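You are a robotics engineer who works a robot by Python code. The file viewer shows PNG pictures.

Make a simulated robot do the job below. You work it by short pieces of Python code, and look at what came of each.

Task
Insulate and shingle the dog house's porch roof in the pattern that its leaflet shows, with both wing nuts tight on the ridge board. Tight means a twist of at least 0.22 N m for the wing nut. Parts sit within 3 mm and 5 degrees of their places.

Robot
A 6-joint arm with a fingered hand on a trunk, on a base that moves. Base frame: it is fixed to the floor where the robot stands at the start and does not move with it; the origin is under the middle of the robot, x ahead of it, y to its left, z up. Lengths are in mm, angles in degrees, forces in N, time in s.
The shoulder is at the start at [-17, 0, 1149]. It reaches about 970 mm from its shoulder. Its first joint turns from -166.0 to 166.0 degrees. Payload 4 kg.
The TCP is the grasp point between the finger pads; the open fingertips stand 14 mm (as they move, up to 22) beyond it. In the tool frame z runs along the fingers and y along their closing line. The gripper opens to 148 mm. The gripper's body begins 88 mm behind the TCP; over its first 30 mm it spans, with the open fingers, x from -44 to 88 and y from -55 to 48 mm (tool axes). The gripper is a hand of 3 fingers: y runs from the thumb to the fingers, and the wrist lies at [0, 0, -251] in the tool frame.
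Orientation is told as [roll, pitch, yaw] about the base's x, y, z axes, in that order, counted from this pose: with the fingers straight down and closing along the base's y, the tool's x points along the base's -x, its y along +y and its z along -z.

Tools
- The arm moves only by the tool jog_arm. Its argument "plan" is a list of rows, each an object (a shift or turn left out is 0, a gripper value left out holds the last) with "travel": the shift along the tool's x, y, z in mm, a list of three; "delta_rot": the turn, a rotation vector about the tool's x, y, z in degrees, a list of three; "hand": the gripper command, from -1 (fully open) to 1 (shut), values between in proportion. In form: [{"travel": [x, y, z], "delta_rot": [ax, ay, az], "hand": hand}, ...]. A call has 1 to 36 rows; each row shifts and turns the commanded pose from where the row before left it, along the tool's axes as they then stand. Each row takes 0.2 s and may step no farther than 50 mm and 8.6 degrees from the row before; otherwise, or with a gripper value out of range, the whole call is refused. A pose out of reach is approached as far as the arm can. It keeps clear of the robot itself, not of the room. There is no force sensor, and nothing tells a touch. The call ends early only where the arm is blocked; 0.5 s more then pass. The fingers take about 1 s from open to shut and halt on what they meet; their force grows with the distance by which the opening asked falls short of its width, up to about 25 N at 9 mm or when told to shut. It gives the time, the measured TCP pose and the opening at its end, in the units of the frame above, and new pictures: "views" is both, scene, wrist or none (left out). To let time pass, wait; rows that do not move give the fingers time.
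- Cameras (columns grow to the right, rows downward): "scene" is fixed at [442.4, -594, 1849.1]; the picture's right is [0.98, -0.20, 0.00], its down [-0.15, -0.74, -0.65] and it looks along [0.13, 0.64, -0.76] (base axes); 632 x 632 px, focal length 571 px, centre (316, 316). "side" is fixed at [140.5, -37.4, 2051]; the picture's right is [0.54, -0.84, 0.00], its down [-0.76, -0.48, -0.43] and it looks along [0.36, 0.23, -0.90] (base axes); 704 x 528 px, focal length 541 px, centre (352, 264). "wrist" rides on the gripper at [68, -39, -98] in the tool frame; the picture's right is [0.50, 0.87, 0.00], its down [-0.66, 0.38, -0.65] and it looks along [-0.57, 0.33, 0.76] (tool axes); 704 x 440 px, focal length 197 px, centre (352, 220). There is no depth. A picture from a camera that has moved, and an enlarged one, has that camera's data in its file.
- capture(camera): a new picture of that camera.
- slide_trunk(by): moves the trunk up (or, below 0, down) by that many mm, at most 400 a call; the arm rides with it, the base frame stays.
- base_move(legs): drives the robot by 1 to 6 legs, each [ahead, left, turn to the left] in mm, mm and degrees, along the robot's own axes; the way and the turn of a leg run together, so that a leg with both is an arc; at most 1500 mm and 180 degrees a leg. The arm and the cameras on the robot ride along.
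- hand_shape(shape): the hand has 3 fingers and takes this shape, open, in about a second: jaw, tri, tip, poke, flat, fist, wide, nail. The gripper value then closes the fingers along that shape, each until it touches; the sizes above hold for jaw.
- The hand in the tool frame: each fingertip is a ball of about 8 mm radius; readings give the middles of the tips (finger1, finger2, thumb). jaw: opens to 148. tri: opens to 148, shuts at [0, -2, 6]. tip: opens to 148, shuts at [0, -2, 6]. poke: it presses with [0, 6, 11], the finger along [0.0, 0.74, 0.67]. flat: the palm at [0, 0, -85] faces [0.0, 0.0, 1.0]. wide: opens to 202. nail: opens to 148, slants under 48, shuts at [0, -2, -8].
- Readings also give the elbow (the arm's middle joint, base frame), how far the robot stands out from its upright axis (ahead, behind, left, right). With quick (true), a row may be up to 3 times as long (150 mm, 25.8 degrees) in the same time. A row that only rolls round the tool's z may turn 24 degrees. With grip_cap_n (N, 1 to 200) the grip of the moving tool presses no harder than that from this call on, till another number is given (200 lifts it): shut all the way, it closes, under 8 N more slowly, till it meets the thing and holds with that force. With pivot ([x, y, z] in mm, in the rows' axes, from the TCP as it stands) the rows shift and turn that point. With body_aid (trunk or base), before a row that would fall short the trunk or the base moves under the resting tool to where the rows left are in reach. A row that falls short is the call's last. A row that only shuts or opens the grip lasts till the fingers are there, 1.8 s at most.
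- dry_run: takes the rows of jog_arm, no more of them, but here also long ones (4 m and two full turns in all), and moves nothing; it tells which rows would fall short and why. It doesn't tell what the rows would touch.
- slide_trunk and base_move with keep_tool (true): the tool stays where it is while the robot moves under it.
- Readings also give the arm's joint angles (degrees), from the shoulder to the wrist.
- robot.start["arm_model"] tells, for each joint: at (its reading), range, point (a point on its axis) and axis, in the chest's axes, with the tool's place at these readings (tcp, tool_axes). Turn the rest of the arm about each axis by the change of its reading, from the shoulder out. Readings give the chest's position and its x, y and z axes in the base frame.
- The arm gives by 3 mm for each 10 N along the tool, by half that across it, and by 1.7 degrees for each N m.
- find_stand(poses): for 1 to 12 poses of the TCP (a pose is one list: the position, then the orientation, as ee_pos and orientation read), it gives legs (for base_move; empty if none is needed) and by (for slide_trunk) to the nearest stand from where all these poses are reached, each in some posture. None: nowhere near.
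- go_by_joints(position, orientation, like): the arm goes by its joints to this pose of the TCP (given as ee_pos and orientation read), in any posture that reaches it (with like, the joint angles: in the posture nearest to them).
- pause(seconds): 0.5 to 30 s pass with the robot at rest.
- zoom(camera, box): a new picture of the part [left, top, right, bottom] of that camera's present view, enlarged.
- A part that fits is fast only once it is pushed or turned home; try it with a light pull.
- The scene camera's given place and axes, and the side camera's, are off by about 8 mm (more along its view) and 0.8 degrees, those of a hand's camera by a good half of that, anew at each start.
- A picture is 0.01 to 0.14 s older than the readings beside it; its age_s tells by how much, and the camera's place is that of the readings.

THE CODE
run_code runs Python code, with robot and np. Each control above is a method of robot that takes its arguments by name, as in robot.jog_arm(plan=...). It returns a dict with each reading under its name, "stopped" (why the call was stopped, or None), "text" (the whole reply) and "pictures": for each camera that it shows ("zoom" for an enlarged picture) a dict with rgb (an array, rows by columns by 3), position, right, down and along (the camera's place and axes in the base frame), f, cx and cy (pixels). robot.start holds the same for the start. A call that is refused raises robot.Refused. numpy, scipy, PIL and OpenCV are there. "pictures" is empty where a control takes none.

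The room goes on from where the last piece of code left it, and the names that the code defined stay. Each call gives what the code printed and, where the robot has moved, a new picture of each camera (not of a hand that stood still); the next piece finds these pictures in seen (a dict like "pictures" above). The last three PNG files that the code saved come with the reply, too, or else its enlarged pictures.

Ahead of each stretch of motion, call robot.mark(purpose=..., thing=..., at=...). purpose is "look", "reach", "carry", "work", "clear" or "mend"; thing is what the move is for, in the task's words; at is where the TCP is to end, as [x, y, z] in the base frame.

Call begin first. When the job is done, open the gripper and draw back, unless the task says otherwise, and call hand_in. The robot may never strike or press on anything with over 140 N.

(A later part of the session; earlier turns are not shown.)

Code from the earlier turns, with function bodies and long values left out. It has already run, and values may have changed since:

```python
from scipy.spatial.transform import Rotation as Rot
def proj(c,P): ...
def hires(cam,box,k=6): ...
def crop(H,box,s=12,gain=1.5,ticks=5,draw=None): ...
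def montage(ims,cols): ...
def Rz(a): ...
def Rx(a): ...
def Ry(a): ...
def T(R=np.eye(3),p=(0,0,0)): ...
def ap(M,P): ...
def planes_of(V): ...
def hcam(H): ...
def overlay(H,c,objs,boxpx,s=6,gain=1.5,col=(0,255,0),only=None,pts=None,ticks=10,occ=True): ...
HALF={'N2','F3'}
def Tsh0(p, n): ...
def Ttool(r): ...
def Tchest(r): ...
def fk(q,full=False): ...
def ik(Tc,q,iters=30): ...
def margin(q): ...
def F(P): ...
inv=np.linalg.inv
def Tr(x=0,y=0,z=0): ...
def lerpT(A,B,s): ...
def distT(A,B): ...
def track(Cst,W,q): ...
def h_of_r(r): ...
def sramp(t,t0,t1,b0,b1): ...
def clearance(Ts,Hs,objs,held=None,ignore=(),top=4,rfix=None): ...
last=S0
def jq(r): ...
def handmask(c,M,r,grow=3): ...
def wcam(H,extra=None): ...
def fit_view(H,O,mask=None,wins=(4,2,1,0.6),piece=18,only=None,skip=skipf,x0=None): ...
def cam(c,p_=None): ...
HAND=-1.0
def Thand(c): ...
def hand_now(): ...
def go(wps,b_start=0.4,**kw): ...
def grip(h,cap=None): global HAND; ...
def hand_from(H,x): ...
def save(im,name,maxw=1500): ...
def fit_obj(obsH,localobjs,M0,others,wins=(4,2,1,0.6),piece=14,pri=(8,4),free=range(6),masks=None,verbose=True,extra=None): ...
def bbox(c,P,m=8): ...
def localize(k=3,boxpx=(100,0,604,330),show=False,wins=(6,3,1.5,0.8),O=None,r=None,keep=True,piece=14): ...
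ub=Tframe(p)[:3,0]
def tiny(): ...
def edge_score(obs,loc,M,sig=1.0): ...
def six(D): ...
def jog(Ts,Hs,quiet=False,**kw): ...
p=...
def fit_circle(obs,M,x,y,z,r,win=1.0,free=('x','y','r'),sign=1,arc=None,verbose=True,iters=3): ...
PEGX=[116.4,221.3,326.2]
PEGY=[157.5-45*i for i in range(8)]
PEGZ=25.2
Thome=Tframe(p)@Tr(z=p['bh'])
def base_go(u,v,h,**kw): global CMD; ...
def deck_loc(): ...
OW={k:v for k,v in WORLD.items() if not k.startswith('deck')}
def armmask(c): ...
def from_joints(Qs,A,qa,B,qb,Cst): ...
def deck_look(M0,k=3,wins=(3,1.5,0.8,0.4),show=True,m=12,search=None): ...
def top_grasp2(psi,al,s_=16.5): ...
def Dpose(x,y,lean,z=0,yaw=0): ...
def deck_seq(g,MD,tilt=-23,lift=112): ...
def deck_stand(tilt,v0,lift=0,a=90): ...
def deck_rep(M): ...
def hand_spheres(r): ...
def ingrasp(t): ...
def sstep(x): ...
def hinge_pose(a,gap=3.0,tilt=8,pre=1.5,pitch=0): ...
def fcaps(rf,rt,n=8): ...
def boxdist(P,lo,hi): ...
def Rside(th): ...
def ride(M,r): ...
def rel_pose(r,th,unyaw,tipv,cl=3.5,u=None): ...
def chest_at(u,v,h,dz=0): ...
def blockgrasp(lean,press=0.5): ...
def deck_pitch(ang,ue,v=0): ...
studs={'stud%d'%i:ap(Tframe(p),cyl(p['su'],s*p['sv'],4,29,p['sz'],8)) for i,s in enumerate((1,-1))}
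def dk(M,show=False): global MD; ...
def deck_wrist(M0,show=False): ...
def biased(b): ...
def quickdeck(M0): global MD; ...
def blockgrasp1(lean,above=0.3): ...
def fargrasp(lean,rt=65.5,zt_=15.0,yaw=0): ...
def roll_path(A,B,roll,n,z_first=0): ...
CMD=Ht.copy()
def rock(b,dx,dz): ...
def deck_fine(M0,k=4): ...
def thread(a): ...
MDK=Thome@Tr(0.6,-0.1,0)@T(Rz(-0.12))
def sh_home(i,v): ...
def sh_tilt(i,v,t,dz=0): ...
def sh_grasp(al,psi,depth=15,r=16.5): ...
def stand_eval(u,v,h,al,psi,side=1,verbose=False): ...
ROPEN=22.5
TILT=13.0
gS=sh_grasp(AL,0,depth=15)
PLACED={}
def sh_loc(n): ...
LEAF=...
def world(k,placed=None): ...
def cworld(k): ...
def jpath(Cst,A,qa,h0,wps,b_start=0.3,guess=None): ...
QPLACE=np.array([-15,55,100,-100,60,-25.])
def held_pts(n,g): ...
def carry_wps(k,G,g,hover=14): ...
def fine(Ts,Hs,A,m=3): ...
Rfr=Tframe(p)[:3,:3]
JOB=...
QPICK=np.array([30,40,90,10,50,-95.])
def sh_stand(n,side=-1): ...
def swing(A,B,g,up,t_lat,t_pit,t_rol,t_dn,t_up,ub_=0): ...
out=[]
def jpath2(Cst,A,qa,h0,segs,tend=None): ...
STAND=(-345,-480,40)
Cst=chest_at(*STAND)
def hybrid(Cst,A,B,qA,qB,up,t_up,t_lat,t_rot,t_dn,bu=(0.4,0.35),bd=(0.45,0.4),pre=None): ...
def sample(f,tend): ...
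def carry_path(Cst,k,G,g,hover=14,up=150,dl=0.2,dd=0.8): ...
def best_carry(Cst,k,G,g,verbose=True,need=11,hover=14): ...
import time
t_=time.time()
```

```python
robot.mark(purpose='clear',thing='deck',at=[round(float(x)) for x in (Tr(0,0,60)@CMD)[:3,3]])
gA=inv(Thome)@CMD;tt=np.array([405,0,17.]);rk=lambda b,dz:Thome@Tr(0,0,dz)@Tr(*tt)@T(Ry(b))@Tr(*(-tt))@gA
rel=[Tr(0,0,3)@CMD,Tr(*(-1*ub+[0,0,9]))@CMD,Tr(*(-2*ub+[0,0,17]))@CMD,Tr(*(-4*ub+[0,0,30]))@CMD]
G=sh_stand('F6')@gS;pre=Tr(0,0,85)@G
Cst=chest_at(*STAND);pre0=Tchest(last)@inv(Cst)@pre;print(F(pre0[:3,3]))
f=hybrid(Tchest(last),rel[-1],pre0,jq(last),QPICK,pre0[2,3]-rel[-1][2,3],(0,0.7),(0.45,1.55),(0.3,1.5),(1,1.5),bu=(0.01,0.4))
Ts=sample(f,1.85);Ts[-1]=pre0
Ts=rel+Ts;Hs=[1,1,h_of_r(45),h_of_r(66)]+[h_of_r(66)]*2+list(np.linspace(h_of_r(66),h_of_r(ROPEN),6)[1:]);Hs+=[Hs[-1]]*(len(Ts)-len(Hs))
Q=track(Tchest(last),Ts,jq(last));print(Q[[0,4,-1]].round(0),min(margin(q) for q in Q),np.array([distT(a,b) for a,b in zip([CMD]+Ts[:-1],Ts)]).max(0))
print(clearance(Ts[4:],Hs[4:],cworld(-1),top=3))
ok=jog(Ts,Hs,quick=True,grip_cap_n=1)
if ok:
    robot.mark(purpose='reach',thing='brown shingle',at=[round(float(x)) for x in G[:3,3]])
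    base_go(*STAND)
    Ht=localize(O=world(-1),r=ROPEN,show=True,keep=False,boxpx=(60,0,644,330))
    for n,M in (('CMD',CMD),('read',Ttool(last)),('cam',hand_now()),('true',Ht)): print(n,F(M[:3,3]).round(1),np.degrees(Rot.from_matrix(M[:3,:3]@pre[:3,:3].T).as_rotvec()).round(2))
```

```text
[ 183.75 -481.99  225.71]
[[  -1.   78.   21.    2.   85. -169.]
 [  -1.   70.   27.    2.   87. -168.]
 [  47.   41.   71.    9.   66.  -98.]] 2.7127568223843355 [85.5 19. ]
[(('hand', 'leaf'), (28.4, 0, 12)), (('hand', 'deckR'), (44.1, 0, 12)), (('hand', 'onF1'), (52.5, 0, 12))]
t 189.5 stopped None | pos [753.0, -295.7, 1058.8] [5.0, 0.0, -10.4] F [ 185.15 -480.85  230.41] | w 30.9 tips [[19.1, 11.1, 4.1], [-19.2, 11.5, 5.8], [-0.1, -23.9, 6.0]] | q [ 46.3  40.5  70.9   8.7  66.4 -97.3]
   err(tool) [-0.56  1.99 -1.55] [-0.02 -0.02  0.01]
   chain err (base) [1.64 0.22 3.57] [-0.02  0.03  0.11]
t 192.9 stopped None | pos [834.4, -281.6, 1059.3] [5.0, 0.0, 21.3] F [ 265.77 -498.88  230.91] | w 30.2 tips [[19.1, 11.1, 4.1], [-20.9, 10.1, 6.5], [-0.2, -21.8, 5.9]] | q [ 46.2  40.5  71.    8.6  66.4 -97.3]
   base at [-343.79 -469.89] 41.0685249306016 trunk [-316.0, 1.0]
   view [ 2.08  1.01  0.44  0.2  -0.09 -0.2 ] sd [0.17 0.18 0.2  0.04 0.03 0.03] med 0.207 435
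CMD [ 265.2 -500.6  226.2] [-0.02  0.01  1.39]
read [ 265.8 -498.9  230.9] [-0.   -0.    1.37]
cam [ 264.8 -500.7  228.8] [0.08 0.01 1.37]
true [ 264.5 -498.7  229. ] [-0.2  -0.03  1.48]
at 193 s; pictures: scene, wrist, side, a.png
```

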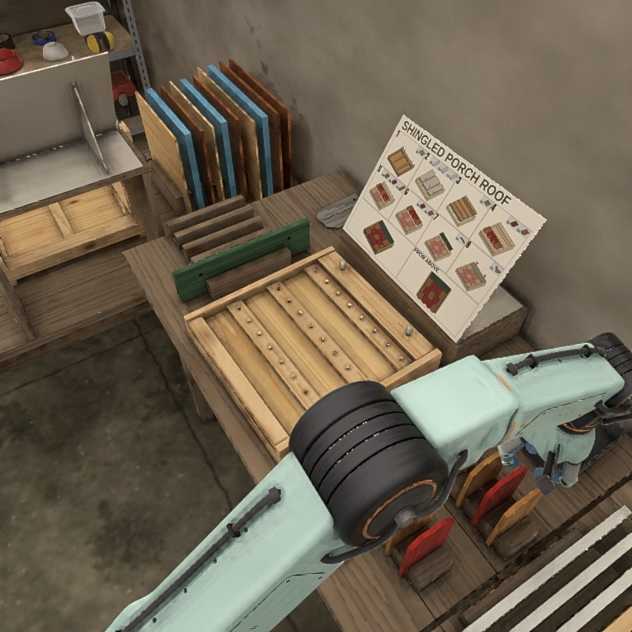

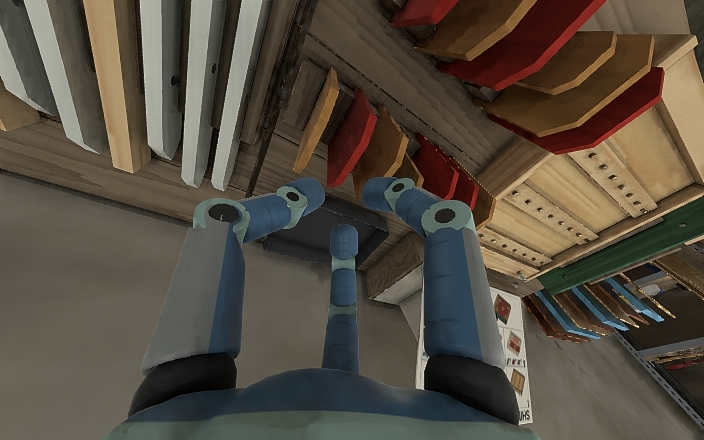

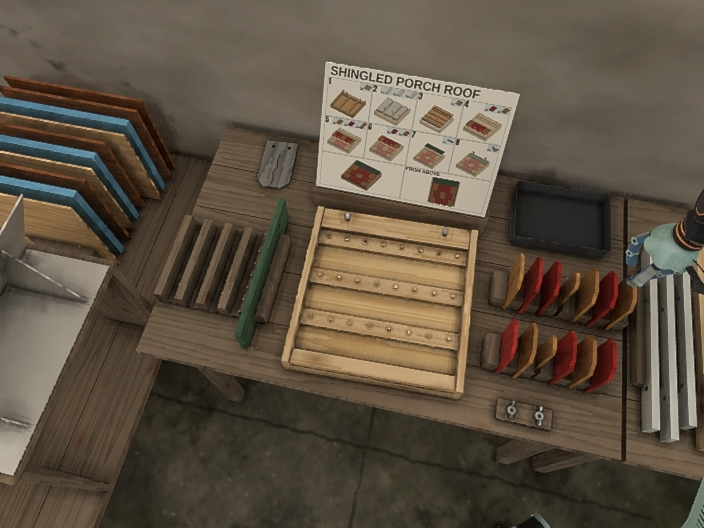

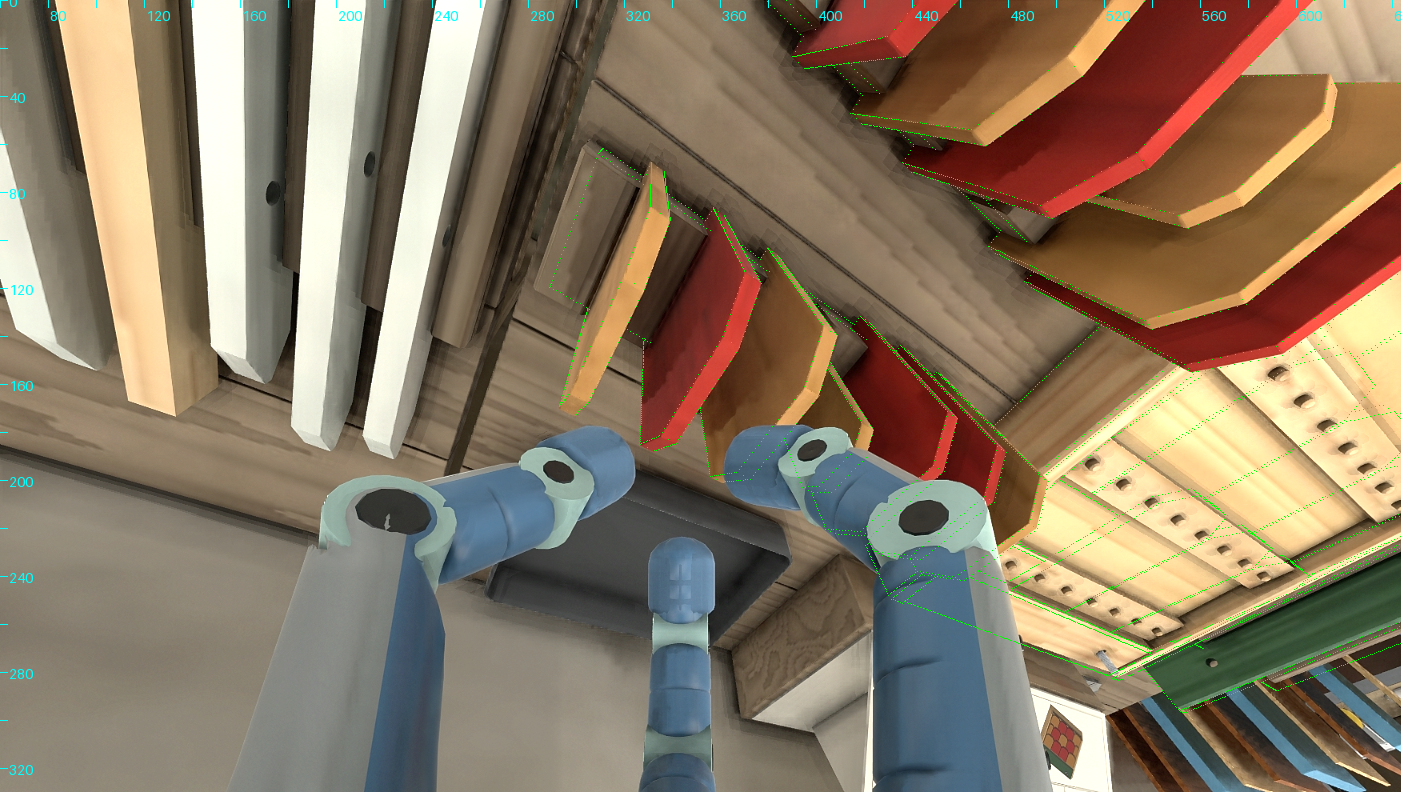

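```python
def world(k,held=True):
    gone={j[0] for j in JOB[:k+held]};O={a:b for a,b in OW.items() if a not in gone and not a.startswith(('foam','raf','_floor'))}
    O.update({a:ap(MDK,V) for a,V in deck_loc().items()})
    for n,i,v in JOB[:k]: O['on'+n]=ap(PLACED.get(n,sh_home(i,v)),sh_loc(n))
    return O
def cworld(k,held=True):
    O=world(k,held);O.update(studs);O['leaf']=LEAF;return O
MD=deck_fine(MDK)
P=np.vstack([ap(MD,V) for V in deck_loc().values()]);obs=[(hires(c,bbox(cam(c),P,10),k=5),cam(c)) for c in ('side','scene')]
for i,x in enumerate(PEGX):
    e=[fit_circle(obs[:1],MD,x,y,PEGZ,2.6,win=0.8,free='xy',sign=0,verbose=False) for y in PEGY];print(i,[(round(q['x']-x,1),round(q['y']-y,1)) for q,y in zip(e,PEGY)])
MDK=MD.copy()
Ht=localize(O=world(0,False),r=ROPEN,show=True,keep=False,boxpx=(220,0,644,300))
for n,M in (('CMD',CMD),('cam',hand_now()),('true',Ht)): print(n,F(M[:3,3]).round(1),np.degrees(Rot.from_matrix(M[:3,:3]@pre[:3,:3].T).as_rotvec()).round(2))
```

```text
fit [-1.71 -0.07 -0.01 -0.    0.01  0.11] sd [0.02 0.06 0.03 0.01 0.01 0.01] med 0.045 [469, 370]
   corners (F): eave-R,ridge-R,eave-L,ridge-L [[-1.1, -181.0, 29.5], [398.5, -181.0, 29.5], [-1.1, 180.6, 29.5], [398.6, 180.6, 29.4]]
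   a -0.00  pitch -0.01  yaw -0.01
   circle {'x': 376.69, 'y': 119.96, 'z': 28.23, 'r': 5.31} med 0.046
   hole bottom [375.59 119.75  29.45] by edges [375.51 119.79  29.45]
   circle {'x': 376.84, 'y': -119.9, 'z': 28.23, 'r': 5.38} med 0.039
   hole bottom [ 375.72 -120.11   29.45] by edges [ 375.48 -120.21   29.45]
0 [(np.float64(0.5), np.float64(-0.0)), (np.float64(-1.1), np.float64(-0.6)), (np.float64(0.6), np.float64(-0.0)), (np.float64(-0.4), np.float64(-0.9)), (np.float64(-1.0), np.float64(0.6)), (np.float64(-0.8), np.float64(0.2)), (np.float64(0.4), np.float64(0.1)), (np.float64(0.5), np.float64(-0.0))]
1 [(np.float64(-1.2), np.float64(-0.1)), (np.float64(-1.1), np.float64(-0.6)), (np.float64(-0.6), np.float64(1.0)), (np.float64(-1.0), np.float64(-0.8)), (np.float64(0.5), np.float64(0.0)), (np.float64(-1.1), np.float64(0.6)), (np.float64(-1.2), np.float64(0.2)), (np.float64(-0.9), np.float64(1.0))]
2 [(np.float64(-1.3), np.float64(-0.5)), (np.float64(-1.0), np.float64(-0.8)), (np.float64(-1.0), np.float64(-0.0)), (np.float64(0.6), np.float64(0.0)), (np.float64(-1.2), np.float64(-0.4)), (np.float64(-1.3), np.float64(0.1)), (np.float64(-1.0), np.float64(0.4)), (np.float64(-1.2), np.float64(0.2))]
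   view [ 1.57 -0.38  0.08 -0.08 -0.03  0.01] sd [0.09 0.09 0.11 0.02 0.01 0.02] med 0.117 562
CMD [ 265.2 -500.6  226.2] [-0.02  0.01  1.39]
cam [ 264.8 -500.7  228.8] [0.08 0.01 1.37]
true [ 264.  -499.4  228.7] [ 0.13 -0.05  1.34]
at 193 s; pictures: a.png
```

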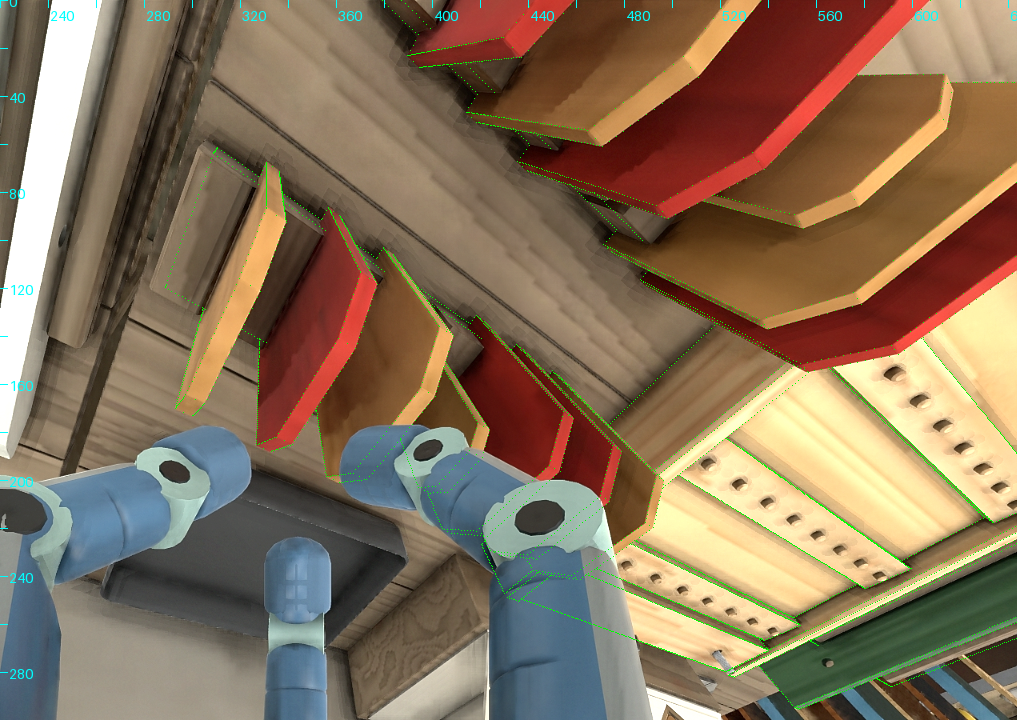

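```python
ims=[]
for H,c in obs:
    for i,y in ((0,112.5),(1,-22.5),(2,-112.5)):
        q=proj(c,ap(MDK,np.array([[PEGX[i],y,21.]])))[0];b=[q[0]-6,q[1]-6,q[0]+6,q[1]+6];b=[int(round(x)) for x in b];Hh=hires(H['cam'],b,k=6)
        A=np.linspace(0,2*np.pi,13)[:-1]
        def dr(d,m):
            for z,col,r_ in ((PEGZ,(0,255,0),3.5),(18.3,(255,0,255),3.5)):
                for w in m(proj(c,ap(MDK,np.c_[PEGX[i]+r_*np.cos(A),y+r_*np.sin(A),np.full(12,z)]))): d.ellipse([w[0]-1.5,w[1]-1.5,w[0]+1.5,w[1]+1.5],fill=col)
        ims.append(crop(Hh,b,24,1.2,0,dr))
save(montage(ims,3),'a.png')
```

```text
at 193 s; pictures: a.png
```

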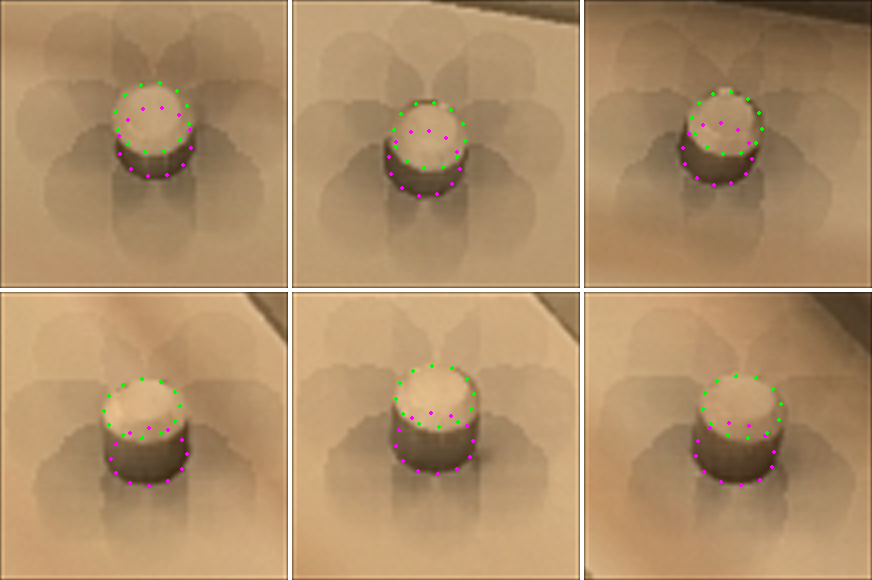

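```python
CMD=lerpT(Ht,hand_now(),0.3)
G=sh_stand('F6')@gS
ok=go([dict(T=Tr(0,0,36)@G,v=140,b=0.3),dict(T=G,v=70,b=0.25)],b_start=0.3,grip_cap_n=200)
def sh_obs(n,M0,k,wrist=True,kk=4,O=None):
    """pictures round a shingle; the wrist picture is first placed against the fixed things"""
    V=ap(M0,sh_loc(n));obs=[(hires(c,bbox(cam(c),V,14),k=kk),cam(c)) for c in ('side','scene')];masks=[armmask(c) for H,c in obs];Mh=None
    if wrist:
        H=hires('wrist',(120,0,640,330),k=3);Mh=Thand(hcam(H));hm=handmask(wcam(H),Mh,rnow(),5)
        v=fit_view(H,{**(O or world(k)),'_held':ap(M0@Tr(-75,0,4)@np.diag([1.1,1.15,2,1])@Tr(75,0,-4),sh_loc(n))},hm,wins=(4,2,1,0.6),piece=14)
        c=wcam(H,v['x']);Mh=hand_from(H,v['x']);obs.append((H,c));masks.append(hm);VW[0]=v
    return obs,masks,Mh
VW=[None]
def rnow():
    tp=np.array(last['fingertips']);r=np.hypot(tp[:,0],tp[:,1]);return (float(r[:2].mean()),float(r[2]))
def sh_show(n,M,obs,O,name='a.png',extra=None):
    ims=[];V=ap(M,sh_loc(n));A=np.linspace(0,2*np.pi,9)[:-1]
    pts=np.vstack([ap(M,np.c_[-17.5+5*np.cos(A),y+5*np.sin(A),np.full(8,p['st'])]) for y in ((0,) if n in HALF else (-22.5,22.5))])
    for H,c in obs:
        b=list(bbox(c,V,10)) if H['cam']!='wrist' else [230,90,520,300]
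        b=[max(b[0],H['x0']),max(b[1],H['y0']),min(b[2],H['x0']+H['img'].shape[1]//H['k']),min(b[3],H['y0']+H['img'].shape[0]//H['k'])]
        ims.append(overlay(H,c,{**O,'S':V},b,s=min(520/(b[2]-b[0]),480/(b[3]-b[1])),only=['S'],gain=1.35,ticks=0,pts=pts if H['cam']!='wrist' else None))
    save(montage(ims,len(ims)),name)
if ok:
    grip(1,200)
    obs,masks,Mh=sh_obs('F6',sh_stand('F6'),0)
    MS=fit_obj(obs,{'S':sh_loc('F6')},sh_stand('F6'),world(0),wins=(2.5,1.5,0.7),piece=9,masks=masks,pri=(6,5))
    sh_show('F6',MS,obs,world(0));D=inv(gS)@inv(MS)@Mh;print('hand off its planned grasp',D[:3,3],np.degrees(Rot.from_matrix(D[:3,:3]).as_rotvec()),'true-CMD',(inv(CMD)@Mh)[:3,3])
```

```text
t 194.5 stopped None | pos [843.4, -302.2, 972.2] [5.3, 0.1, 19.8] F [ 266.23 -521.35  143.81] | w 30.2 tips [[19.1, 11.1, 4.1], [-20.9, 10.1, 6.5], [-0.2, -21.8, 5.9]] | q [ 48.   47.   74.1   9.6  57.2 -99.3]
   err(tool) [-2.76  2.21  0.46] [-0.3   0.09  0.14]
   chain err (base) [0.8  1.68 0.49] [ 0.36  0.16 -0.15]
t 195.8 stopped None | pos [845.5, -302.2, 973.1] [5.1, 0.1, 19.8] F [ 268.17 -522.15  144.71] | w 7.8 tips [[9.2, 5.8, 5.6], [-7.0, 4.6, 7.2], [-0.2, -15.8, 5.9]] | q [ 48.   46.9  74.1   9.6  57.2 -99.3]
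   fit [ 1.09  0.17 -0.19 -0.05  0.2  -0.04] sd [0.25 0.12 0.17 0.18 0.06 0.09] med 0.061 [39, 27, 38]
hand off its planned grasp [-1.36  1.21 -2.69] [0.05 0.18 0.12] true-CMD [-1.62  0.81 -1.63]
at 196 s; pictures: scene, wrist, side, a.png
```

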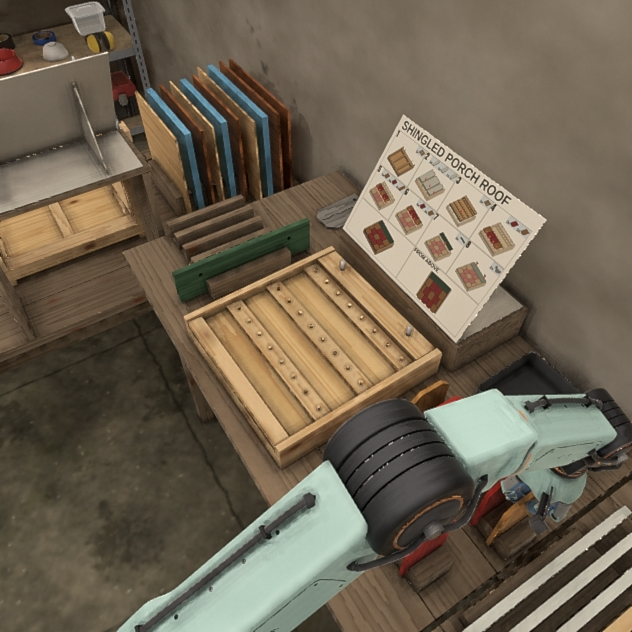

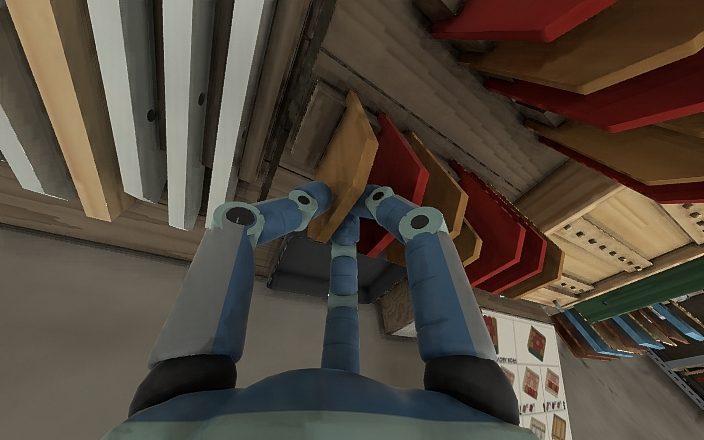

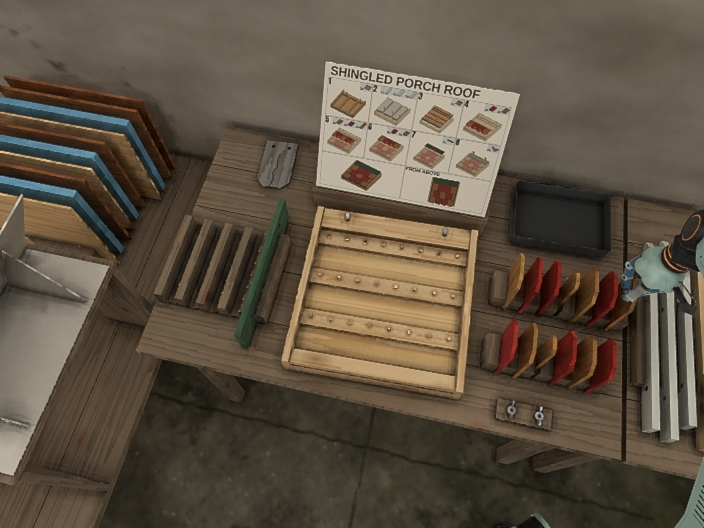

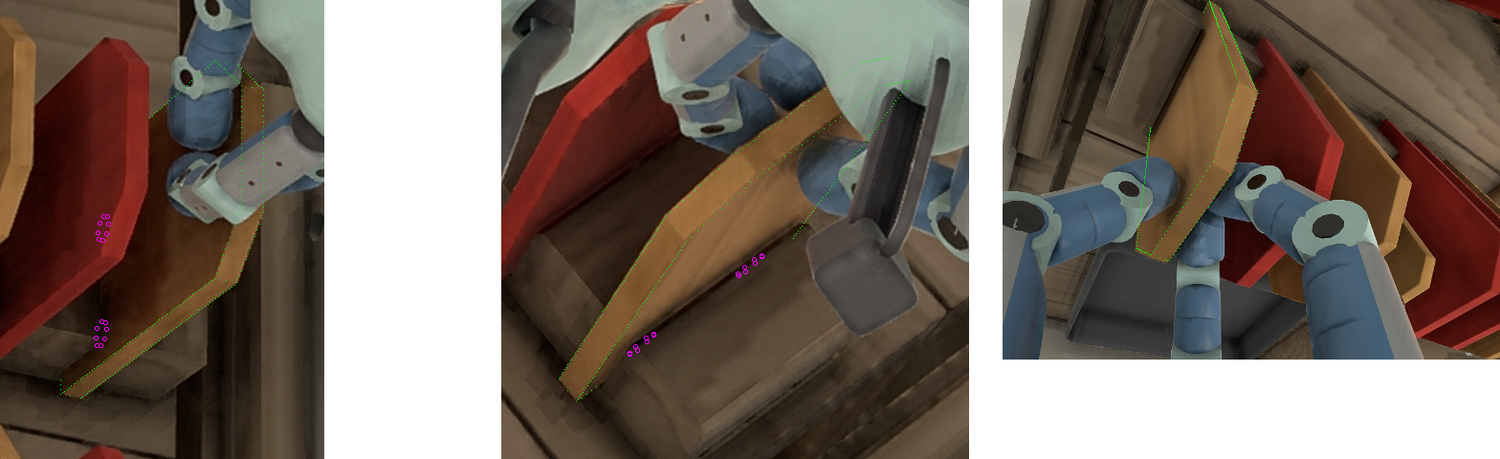

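```python
def sh_rep(M,k,t=TILT):
    n,i,v=JOB[k];D=inv(sh_home(i,v))@M;e=Rot.from_matrix(D[:3,:3]).as_euler('xyz',degrees=True)
    hs=[(ap(D,np.array([-17.5,y,0]))-[-17.5,y,0]).round(1).tolist() for y in ((0,) if n in HALF else (22.5,-22.5))]
    print('   %s holes off'%n,hs,'roll %.1f tilt %.1f yaw %.1f'%tuple(e));return D
def sh_fit(k,M0,search=True,show=True,wins=(2.5,1.5,0.7)):
    n=JOB[k][0];O=world(k);loc={'S':sh_loc(n)};obs,masks,Mh=sh_obs(n,M0,k)
    if search:
        pv=np.array([-137,0,4.]);c=[M0@Tr(*pv)@T(Rz(b)@Ry(a)@Rx(r_))@Tr(*(-pv)) for a in np.arange(-5,7.1,1.0) for b in np.arange(-4,4.1,1.0) for r_ in (-4,0,4)]
        M0=c[int(np.argmax([edge_score(obs[:2],loc,M) for M in c]))]
    M=fit_obj(obs,loc,M0,O,wins=wins,piece=9,masks=masks,pri=(6,5))
    if show: sh_show(n,M,obs,O)
    else: tiny()
    print('   true hand - CMD (F)',(F(Mh[:3,3])-F(CMD[:3,3])).round(1),'view med %.2f'%VW[0]['med']);sh_rep(M,k);return M,obs,Mh
k=0;gk=inv(MS)@CMD
Ts,cl=best_carry(Tchest(last),k,CMD,gk)
robot.mark(purpose='carry',thing='brown shingle',at=[round(float(x)) for x in (sh_tilt(*JOB[k][1:],TILT)@gk)[:3,3]])
ok=jog(Ts,[1]*len(Ts),quick=True)
MS,obs,Mh=sh_fit(k,CMD@inv(gk))
```

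```text
F6 16 180 0.2 0.9 margin 35 q3 64 j5min 56 [14. 11. 13. 17.  8. 14.] [95. 19.] [('F5', 18.2, 6), ('F4', 35.1, 8)]
t 199.6 stopped None | pos [344.7, 201.5, 930.0] [-67.5, -0.2, 112.4] F [ -2.53 134.53 101.61] | w 6.6 tips [[4.6, 4.3, 4.5], [-3.9, 3.8, 5.1], [0.1, -14.0, 5.1]] | q [-37.8  66.8  68.9 -84.2  68.  -44.5]
   err(tool) [0.06 3.03 2.05] [-0.07 -0.01  0.15]
   chain err (base) [-0.1  -0.84 -2.08] [ 0.22  0.09 -0.07]
   fit [-0.67  1.29 -0.59 -3.74 -0.51  1.33] sd [0.09 0.09 0.09 0.07 0.05 0.06] med 0.040 [60, 55, 53]
   true hand - CMD (F) [-0.7  0.2 -3. ] view med 0.06
   F6 holes off [[-4.0, -0.9, 9.6], [-3.9, -0.9, 9.3]] roll 0.4 tilt 16.4 yaw 0.3
at 200 s; pictures: scene, wrist, side, a.png
```

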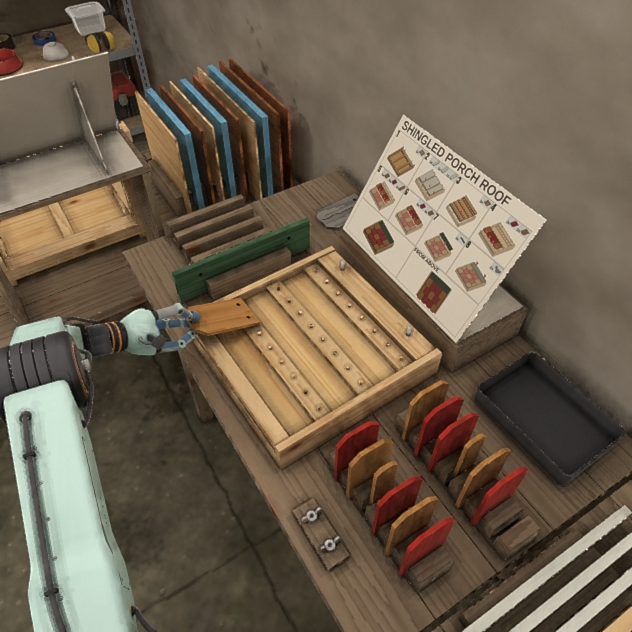

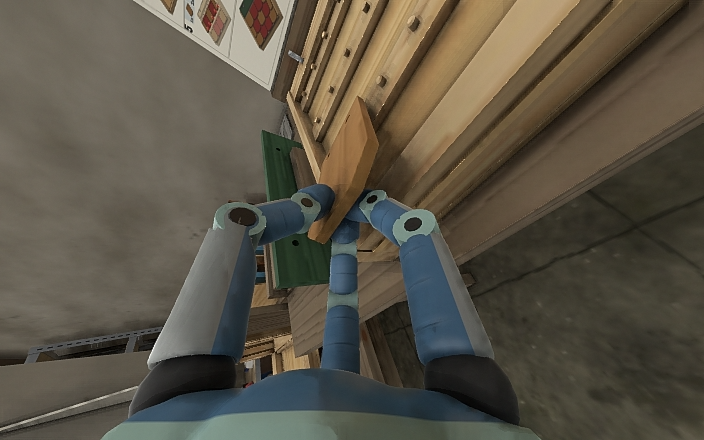

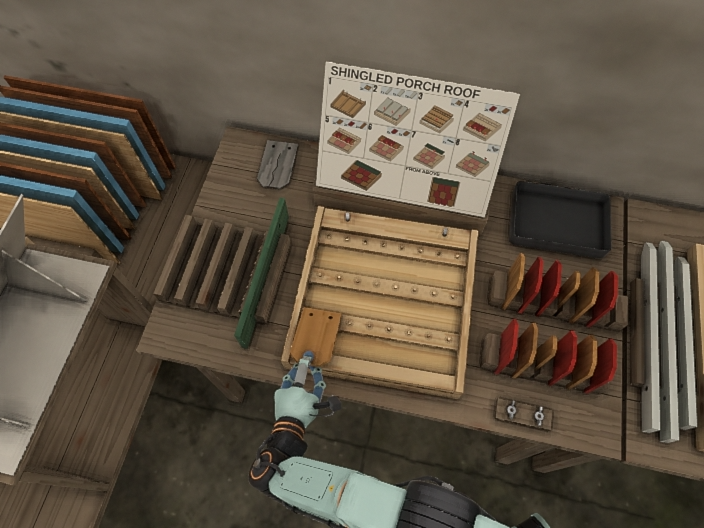

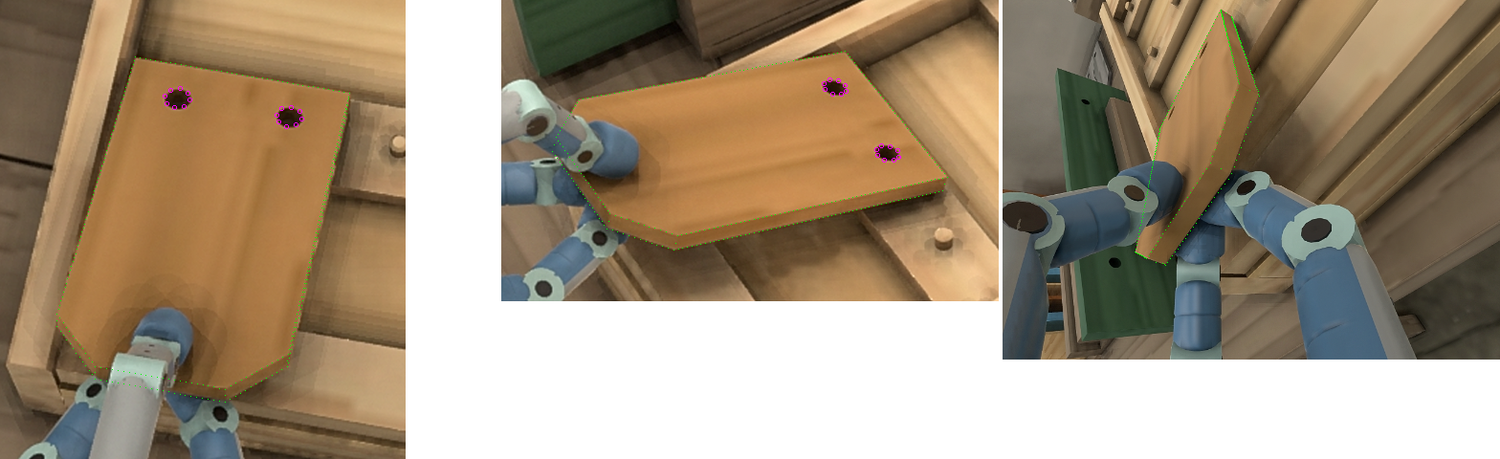

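```python
def seat(k,MS,t,press=1.5,du=0.0):
    n,i,v=JOB[k];g=inv(MS)@CMD;Tg=Tr(*(du*ub))@sh_tilt(i,v,t)@g
    h=(ap(inv(sh_home(i,v))@MS,np.array([-17.5,0,0]))[2])-17.5*np.sin(np.radians(t))
    return go([dict(T=Tr(0,0,max(5.5,0.55*h))@Tg,v=50,w=15,b=0.2),dict(T=Tr(0,0,-press)@Tg,v=30,b=0.2)],b_start=0.2),g
ok,gk=seat(0,MS,12.0)
MS,obs,Mh=sh_fit(0,sh_tilt(0,135,12.0),search=False)
```

```text
t 201.4 stopped None | pos [344.8, 203.8, 914.2] [-72.0, 0.5, 112.4] F [ -1.56 136.62  85.81] | w 6.6 tips [[4.6, 4.3, 4.5], [-3.9, 3.8, 5.1], [0.1, -14.0, 5.1]] | q [-38.2  71.5  65.3 -87.4  71.6 -42.9]
   err(tool) [-0.52  2.17  1.75] [-0.01 -0.1  -0.2 ]
   chain err (base) [-0.05 -0.2  -1.1 ] [-0.03 -0.08  0.13]
   fit [ 0.56  0.07  0.68 -0.23 -0.39 -0.02] sd [0.15 0.14 0.14 0.12 0.09 0.09] med 0.088 [59, 55, 53]
   true hand - CMD (F) [ 0.   0.6 -2.2] view med 0.07
   F6 holes off [[1.0, 0.1, 4.0], [1.1, 0.1, 4.2]] roll -0.2 tilt 11.6 yaw -0.0
at 201 s; pictures: scene, wrist, side, a.png
```

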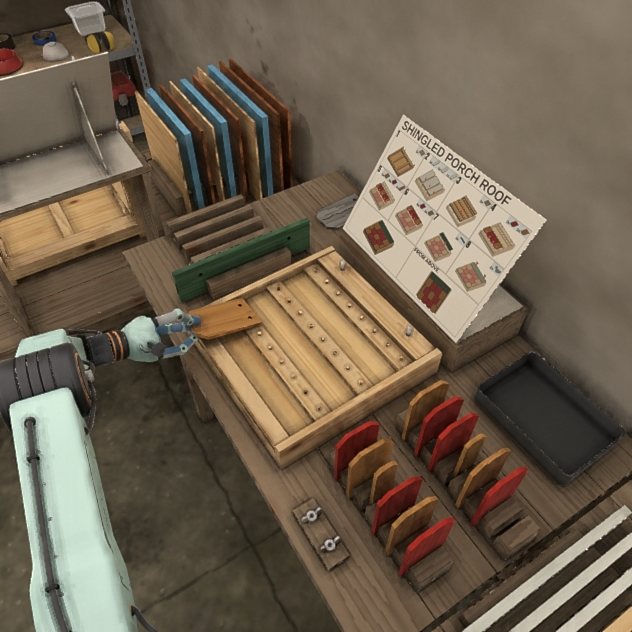

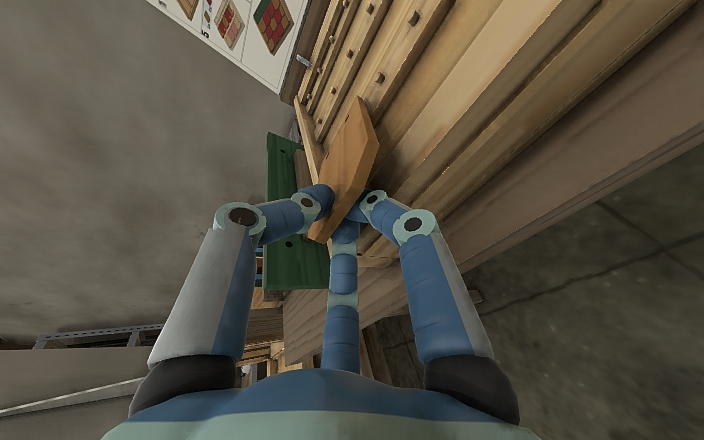

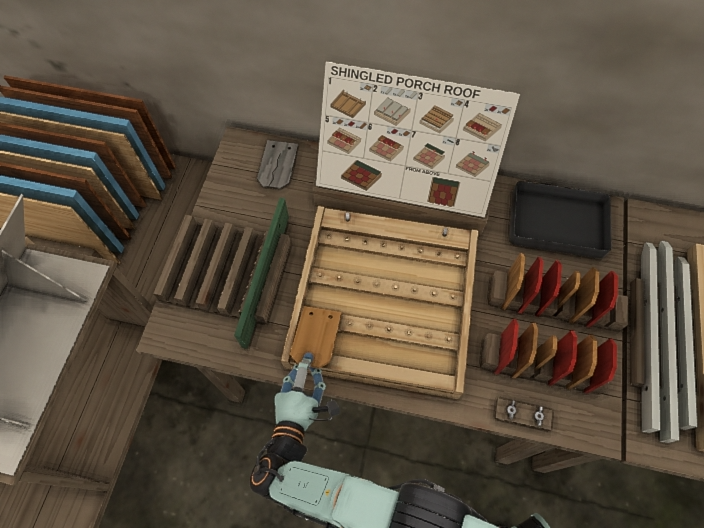

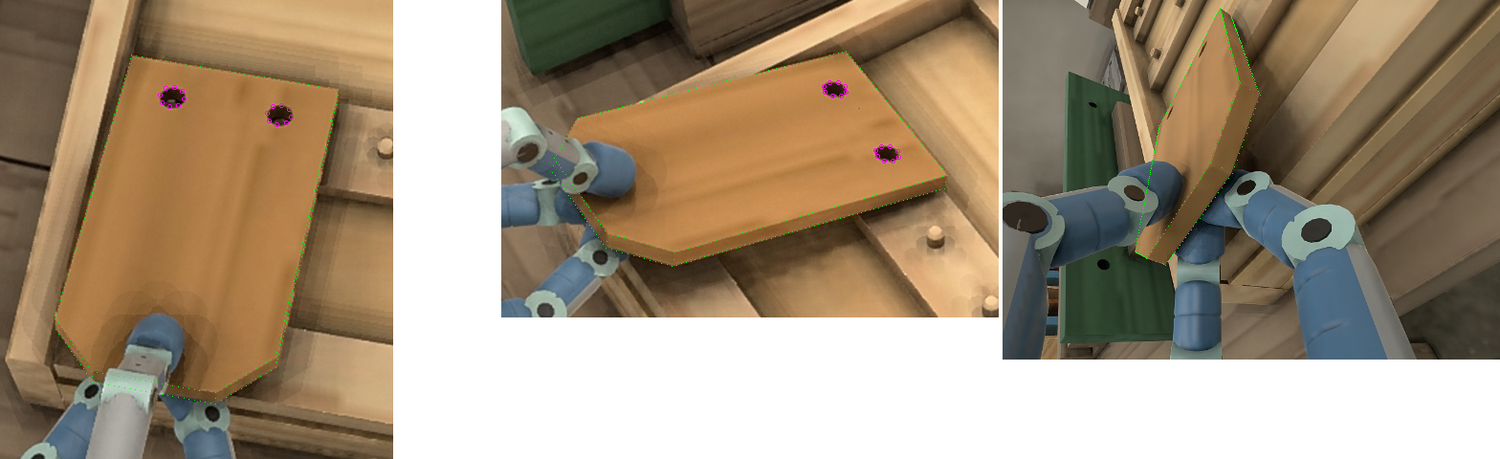

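```python
def release_path(k,Mh,cl=2.2):
    n=JOB[k][0];O=cworld(k);pl=[planes_of(V) for a,V in O.items() if a.startswith(('deck','on','rail','beam'))];off=CMD@inv(Mh);out=[];Hs=[];z=0;pv=np.array([0,4,6.]);rr=18.8 if n in HALF else 21.5
    for back,r,dp in ((1.5,rr,1.5),(6,rr,4),(11,rr,6),(17,rr,7),(28,ROPEN if n in HALF else rr,7)):
        S=np.vstack(fcaps(r,r,4)+[hand_spheres(r)[18:]]);M0=Tr(*(-back*ub))@Mh@Tr(*pv)@T(Rx(-dp))@Tr(*(-pv))
        def clear(dz):
            P=ap(M0,S[:,:3])+[0,0,dz];return min(((P@N.T-D).max(1)-S[:,3]).min() for N,D in pl)
        dz=z-(7 if 1.5<back<28 else 0)
        while clear(dz)<cl and dz<20:dz+=0.5
        z=dz;out.append(off@Tr(0,0,dz)@M0);Hs.append(h_of_r(r))
    return out,Hs
def return_path(A,B,k,need=12):
    Cst=Tchest(last);O=cworld(k,False);best=None
    for top,dl in ((200,0.1),(200,0.25),(215,0.25),(215,0.4),(235,0.4)):
        up=max(top+p['zt']-A[2,3],B[2,3]-A[2,3]+5);t0=dl+0.1;t1=t0+max(1.1,np.linalg.norm((B-A)[:2,3])/480)
        f=hybrid(Cst,A,B,jq(last),QPICK,up,(0.12,0.12+up/230),(t0,t1),(0.25,t1-0.05),(t1+0.05,t1+0.05+max(0.36,(A[2,3]+up-B[2,3])/120)),bu=(0.24,0.4),bd=(0.35,0.35))
        Ts=sample(f,t1+0.05+max(0.36,(A[2,3]+up-B[2,3])/120)+0.18);Ts[-1]=B
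        W,Hh=fine(Ts[1:],[0]*99,Ts[0],2);W=[M for M in W if np.linalg.norm((M-B)[:2,3])>3];c=clearance(W,Hh,O,rfix=ROPEN,top=2)
        if best is None or c[0][1][0]>best[0]:best=(c[0][1][0],Ts,c,top,dl)
        if c[0][1][0]>=need:break
    Q=track(Cst,best[1],jq(last));print('   return',len(best[1]),best[3:],[(a[1],b[0],b[1]) for a,b in best[2]],'margin %.0f j5 %.0f'%(min(margin(q) for q in Q),Q[:,4].min()),np.abs(np.diff(Q,axis=0)).max().round(0))
    return best[1],best[0]
def check_placed(k,show=False):
    n,i,v=JOB[k];M0=sh_home(i,v);O=world(k);obs,masks,_=sh_obs(n,M0,k,wrist=False)
    M=fit_obj(obs,{'S':sh_loc(n)},M0,O,wins=(2,1.2,0.6),piece=9,masks=masks,pri=(3,3));D=sh_rep(M,k);PLACED[n]=M
    print('   centre off',(ap(D,np.array([-75,0,4.]))-[-75,0,4]).round(1))
    if show: sh_show(n,M,obs,O)
    else: tiny()
    return M
NAMES={n:('half' if n in HALF else 'red' if n in ('N0','N3','N5','F1','F2','F5') else 'brown')+' shingle' for n,_,_ in JOB}
OFFP=Rfr@np.array([1.6,0.8,1.6])
R1,H1=release_path(0,Mh);print([(F(M[:3,3])-F(CMD[:3,3])).round(1).tolist() for M in R1])
G=Tr(*(-OFFP))@sh_stand('F5')@gS
R2,cl=return_path(R1[-1],Tr(0,0,30)@G,1)
robot.mark(purpose='clear',thing=NAMES['F6'],at=[round(float(x)) for x in R1[-1][:3,3]])
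ok=jog(R1,H1,quiet=True)
robot.mark(purpose='reach',thing=NAMES['F5'],at=[round(float(x)) for x in G[:3,3]])
ok=ok and jog(R2,[HAND]*len(R2),quick=True)
M=check_placed(0,show=True)
Ht=localize(O=world(1,False),r=ROPEN,keep=False,boxpx=(220,0,644,300));print('true-CMD',F(Ht[:3,3])-F(CMD[:3,3]),np.degrees(Rot.from_matrix(Ht[:3,:3]@CMD[:3,:3].T).as_rotvec()))
```

```text
[[-1.4, 0.0, 0.1], [-5.6, 0.0, -3.7], [-10.4, 0.1, -10.6], [-16.3, 0.1, -17.5], [-27.3, 0.1, -17.5]]
   return 12 (200, 0.1) [('onF6', 17.0, 0), ('deckE', 24.4, 0)] margin 42 j5 58 14.0
t 205.6 stopped None | pos [827.7, -270.8, 997.9] [5.0, 0.2, 20.2] F [ 263.7  -486.34  169.51] | w 28.1 tips [[19.4, 11.0, 5.5], [-18.6, 12.2, 5.7], [-0.3, -21.9, 6.4]] | q [ 44.7  43.8  75.2   9.1  58.9 -95.9]
   err(tool) [-0.37 -2.27  2.78] [ 0.    0.22 -0.18]
   chain err (base) [ 0.01 -3.19 -2.14] [0.05 0.16 0.17]
   fit [ 4.13  0.39  0.7   0.78  0.05 -0.05] sd [0.07 0.1  0.15 0.1  0.09 0.07] med 0.041 [75, 74]
   F6 holes off [[4.1, 0.4, 1.0], [4.1, 0.4, 0.4]] roll 0.8 tilt 0.0 yaw -0.0
   centre off [4.1 0.4 0.8]
   view [ 0.7  -0.43  0.17  0.08  0.18 -0.24] sd [0.11 0.14 0.14 0.03 0.02 0.02] med 0.149 390
true-CMD [-1.46 -1.64 -0.79] [-0.05  0.21  0.5 ]
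at 206 s; pictures: scene, wrist, side, a.png
```

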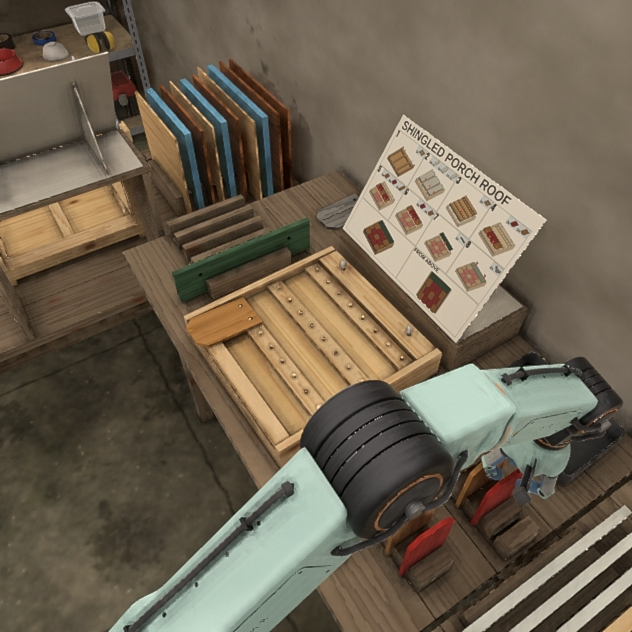

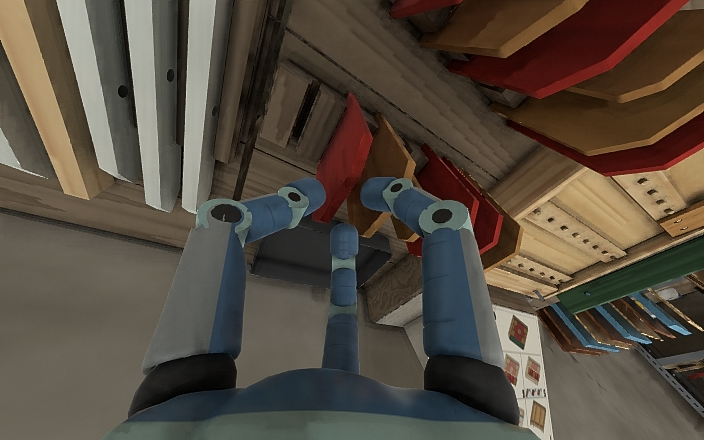

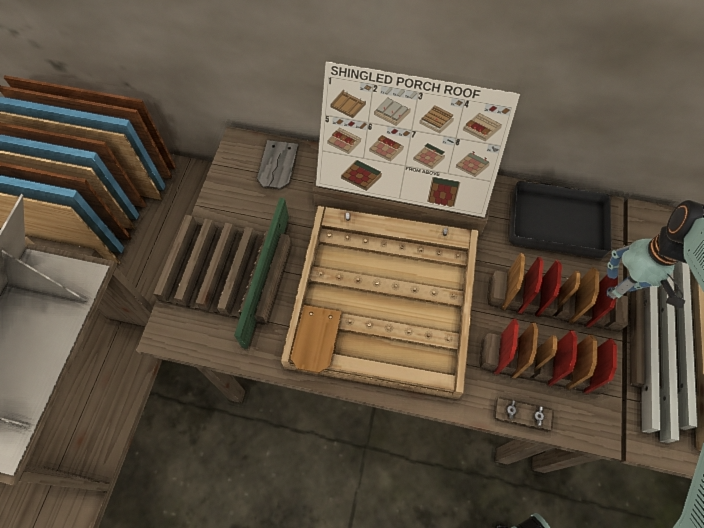

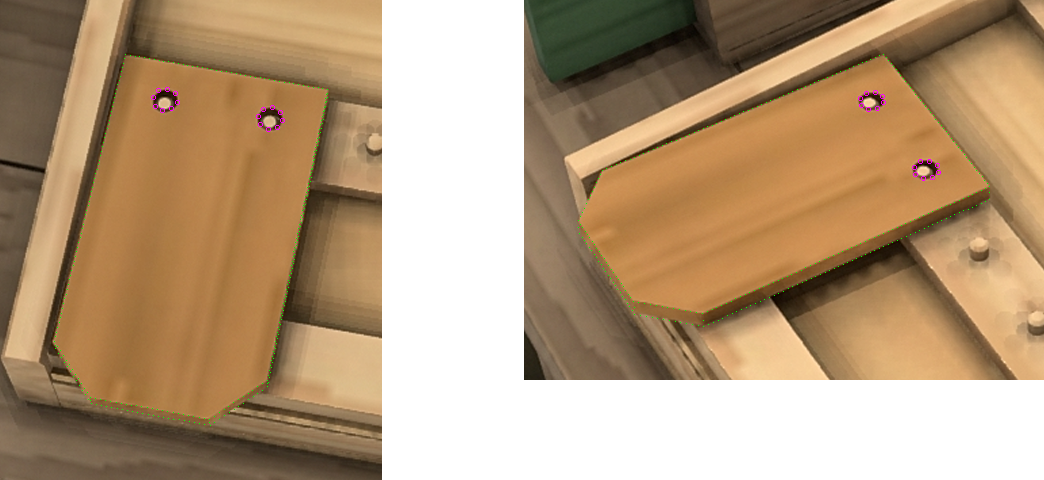

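```python
M=PLACED['F6'];V=ap(M,sh_loc('F6'));ob=[(hires(c,bbox(cam(c),V,8),k=6),cam(c)) for c in ('side','scene')]
M=fit_obj(ob,{'S':sh_loc('F6')},M,world(0),wins=(0.8,0.5,0.3),piece=7,pri=(3,3));sh_rep(M,0)
ims=[]
for y in (22.5,-22.5):
    for o in ([ob[0]],[ob[1]],ob): q=fit_circle(o,M,-18.5,y,p['st'],5,win=1.0,free=('x','y','r'))
    for H,c in ob:
        w=proj(c,ap(M,np.array([[-18,y,p['st']]])))[0];b=[int(w[0]-7),int(w[1]-7),int(w[0]+8),int(w[1]+8)];A=np.linspace(0,2*np.pi,13)[:-1]
        def dr(d,m):
            for P_,col in ((ap(M,np.c_[-17.5+5*np.cos(A),y+5*np.sin(A),np.full(12,p['st'])]),(255,0,255)),(ap(MDK,np.c_[PEGX[0]+2.6*np.cos(A),135+y+2.6*np.sin(A),np.full(12,PEGZ)]),(0,255,0))):
                for w in m(proj(c,P_)): d.ellipse([w[0]-1.5,w[1]-1.5,w[0]+1.5,w[1]+1.5],fill=col)
        ims.append(crop(H,b,22,1.3,0,dr))
save(montage(ims,4),'a.png')
Md=fit_obj([(hires(c,bbox(cam(c),np.vstack([ap(MDK,V) for V in deck_loc().values()]),10),k=4),cam(c)) for c in ('side',)],deck_loc(),MDK,{**OW,'s':V},wins=(1.2,0.8,0.4),free=(0,1,5));deck_rep(Md)
```

```text
fit [ 0.17  0.17 -0.33 -0.11 -0.12 -0.18] sd [0.06 0.09 0.13 0.08 0.08 0.06] med 0.034 [92, 94]
   F6 holes off [[4.4, 0.6, 0.6], [4.2, 0.6, 0.1]] roll 0.7 tilt -0.1 yaw -0.2
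   circle {'x': -18.13, 'y': 22.31, 'z': 7.88, 'r': 5.04} med 0.022
   circle {'x': -18.11, 'y': 22.26, 'z': 7.88, 'r': 5.0} med 0.021
   circle {'x': -18.11, 'y': 22.29, 'z': 7.88, 'r': 5.03} med 0.023
   circle {'x': -17.88, 'y': -22.57, 'z': 7.88, 'r': 5.03} med 0.019
   circle {'x': -17.9, 'y': -22.27, 'z': 7.88, 'r': 5.01} med 0.023
   circle {'x': -17.87, 'y': -22.44, 'z': 7.88, 'r': 5.04} med 0.041
   fit [ 2.33  0.91  0.    0.    0.   -0.26] sd [0.02 0.07 0.01] med 0.040 [415]
   corners (F): eave-R,ridge-R,eave-L,ridge-L [[0.4, -180.1, 29.5], [400.0, -182.0, 29.5], [2.1, 181.6, 29.5], [401.7, 179.7, 29.4]]
   a -0.00  pitch -0.01  yaw -0.27
at 206 s; pictures: a.png
```

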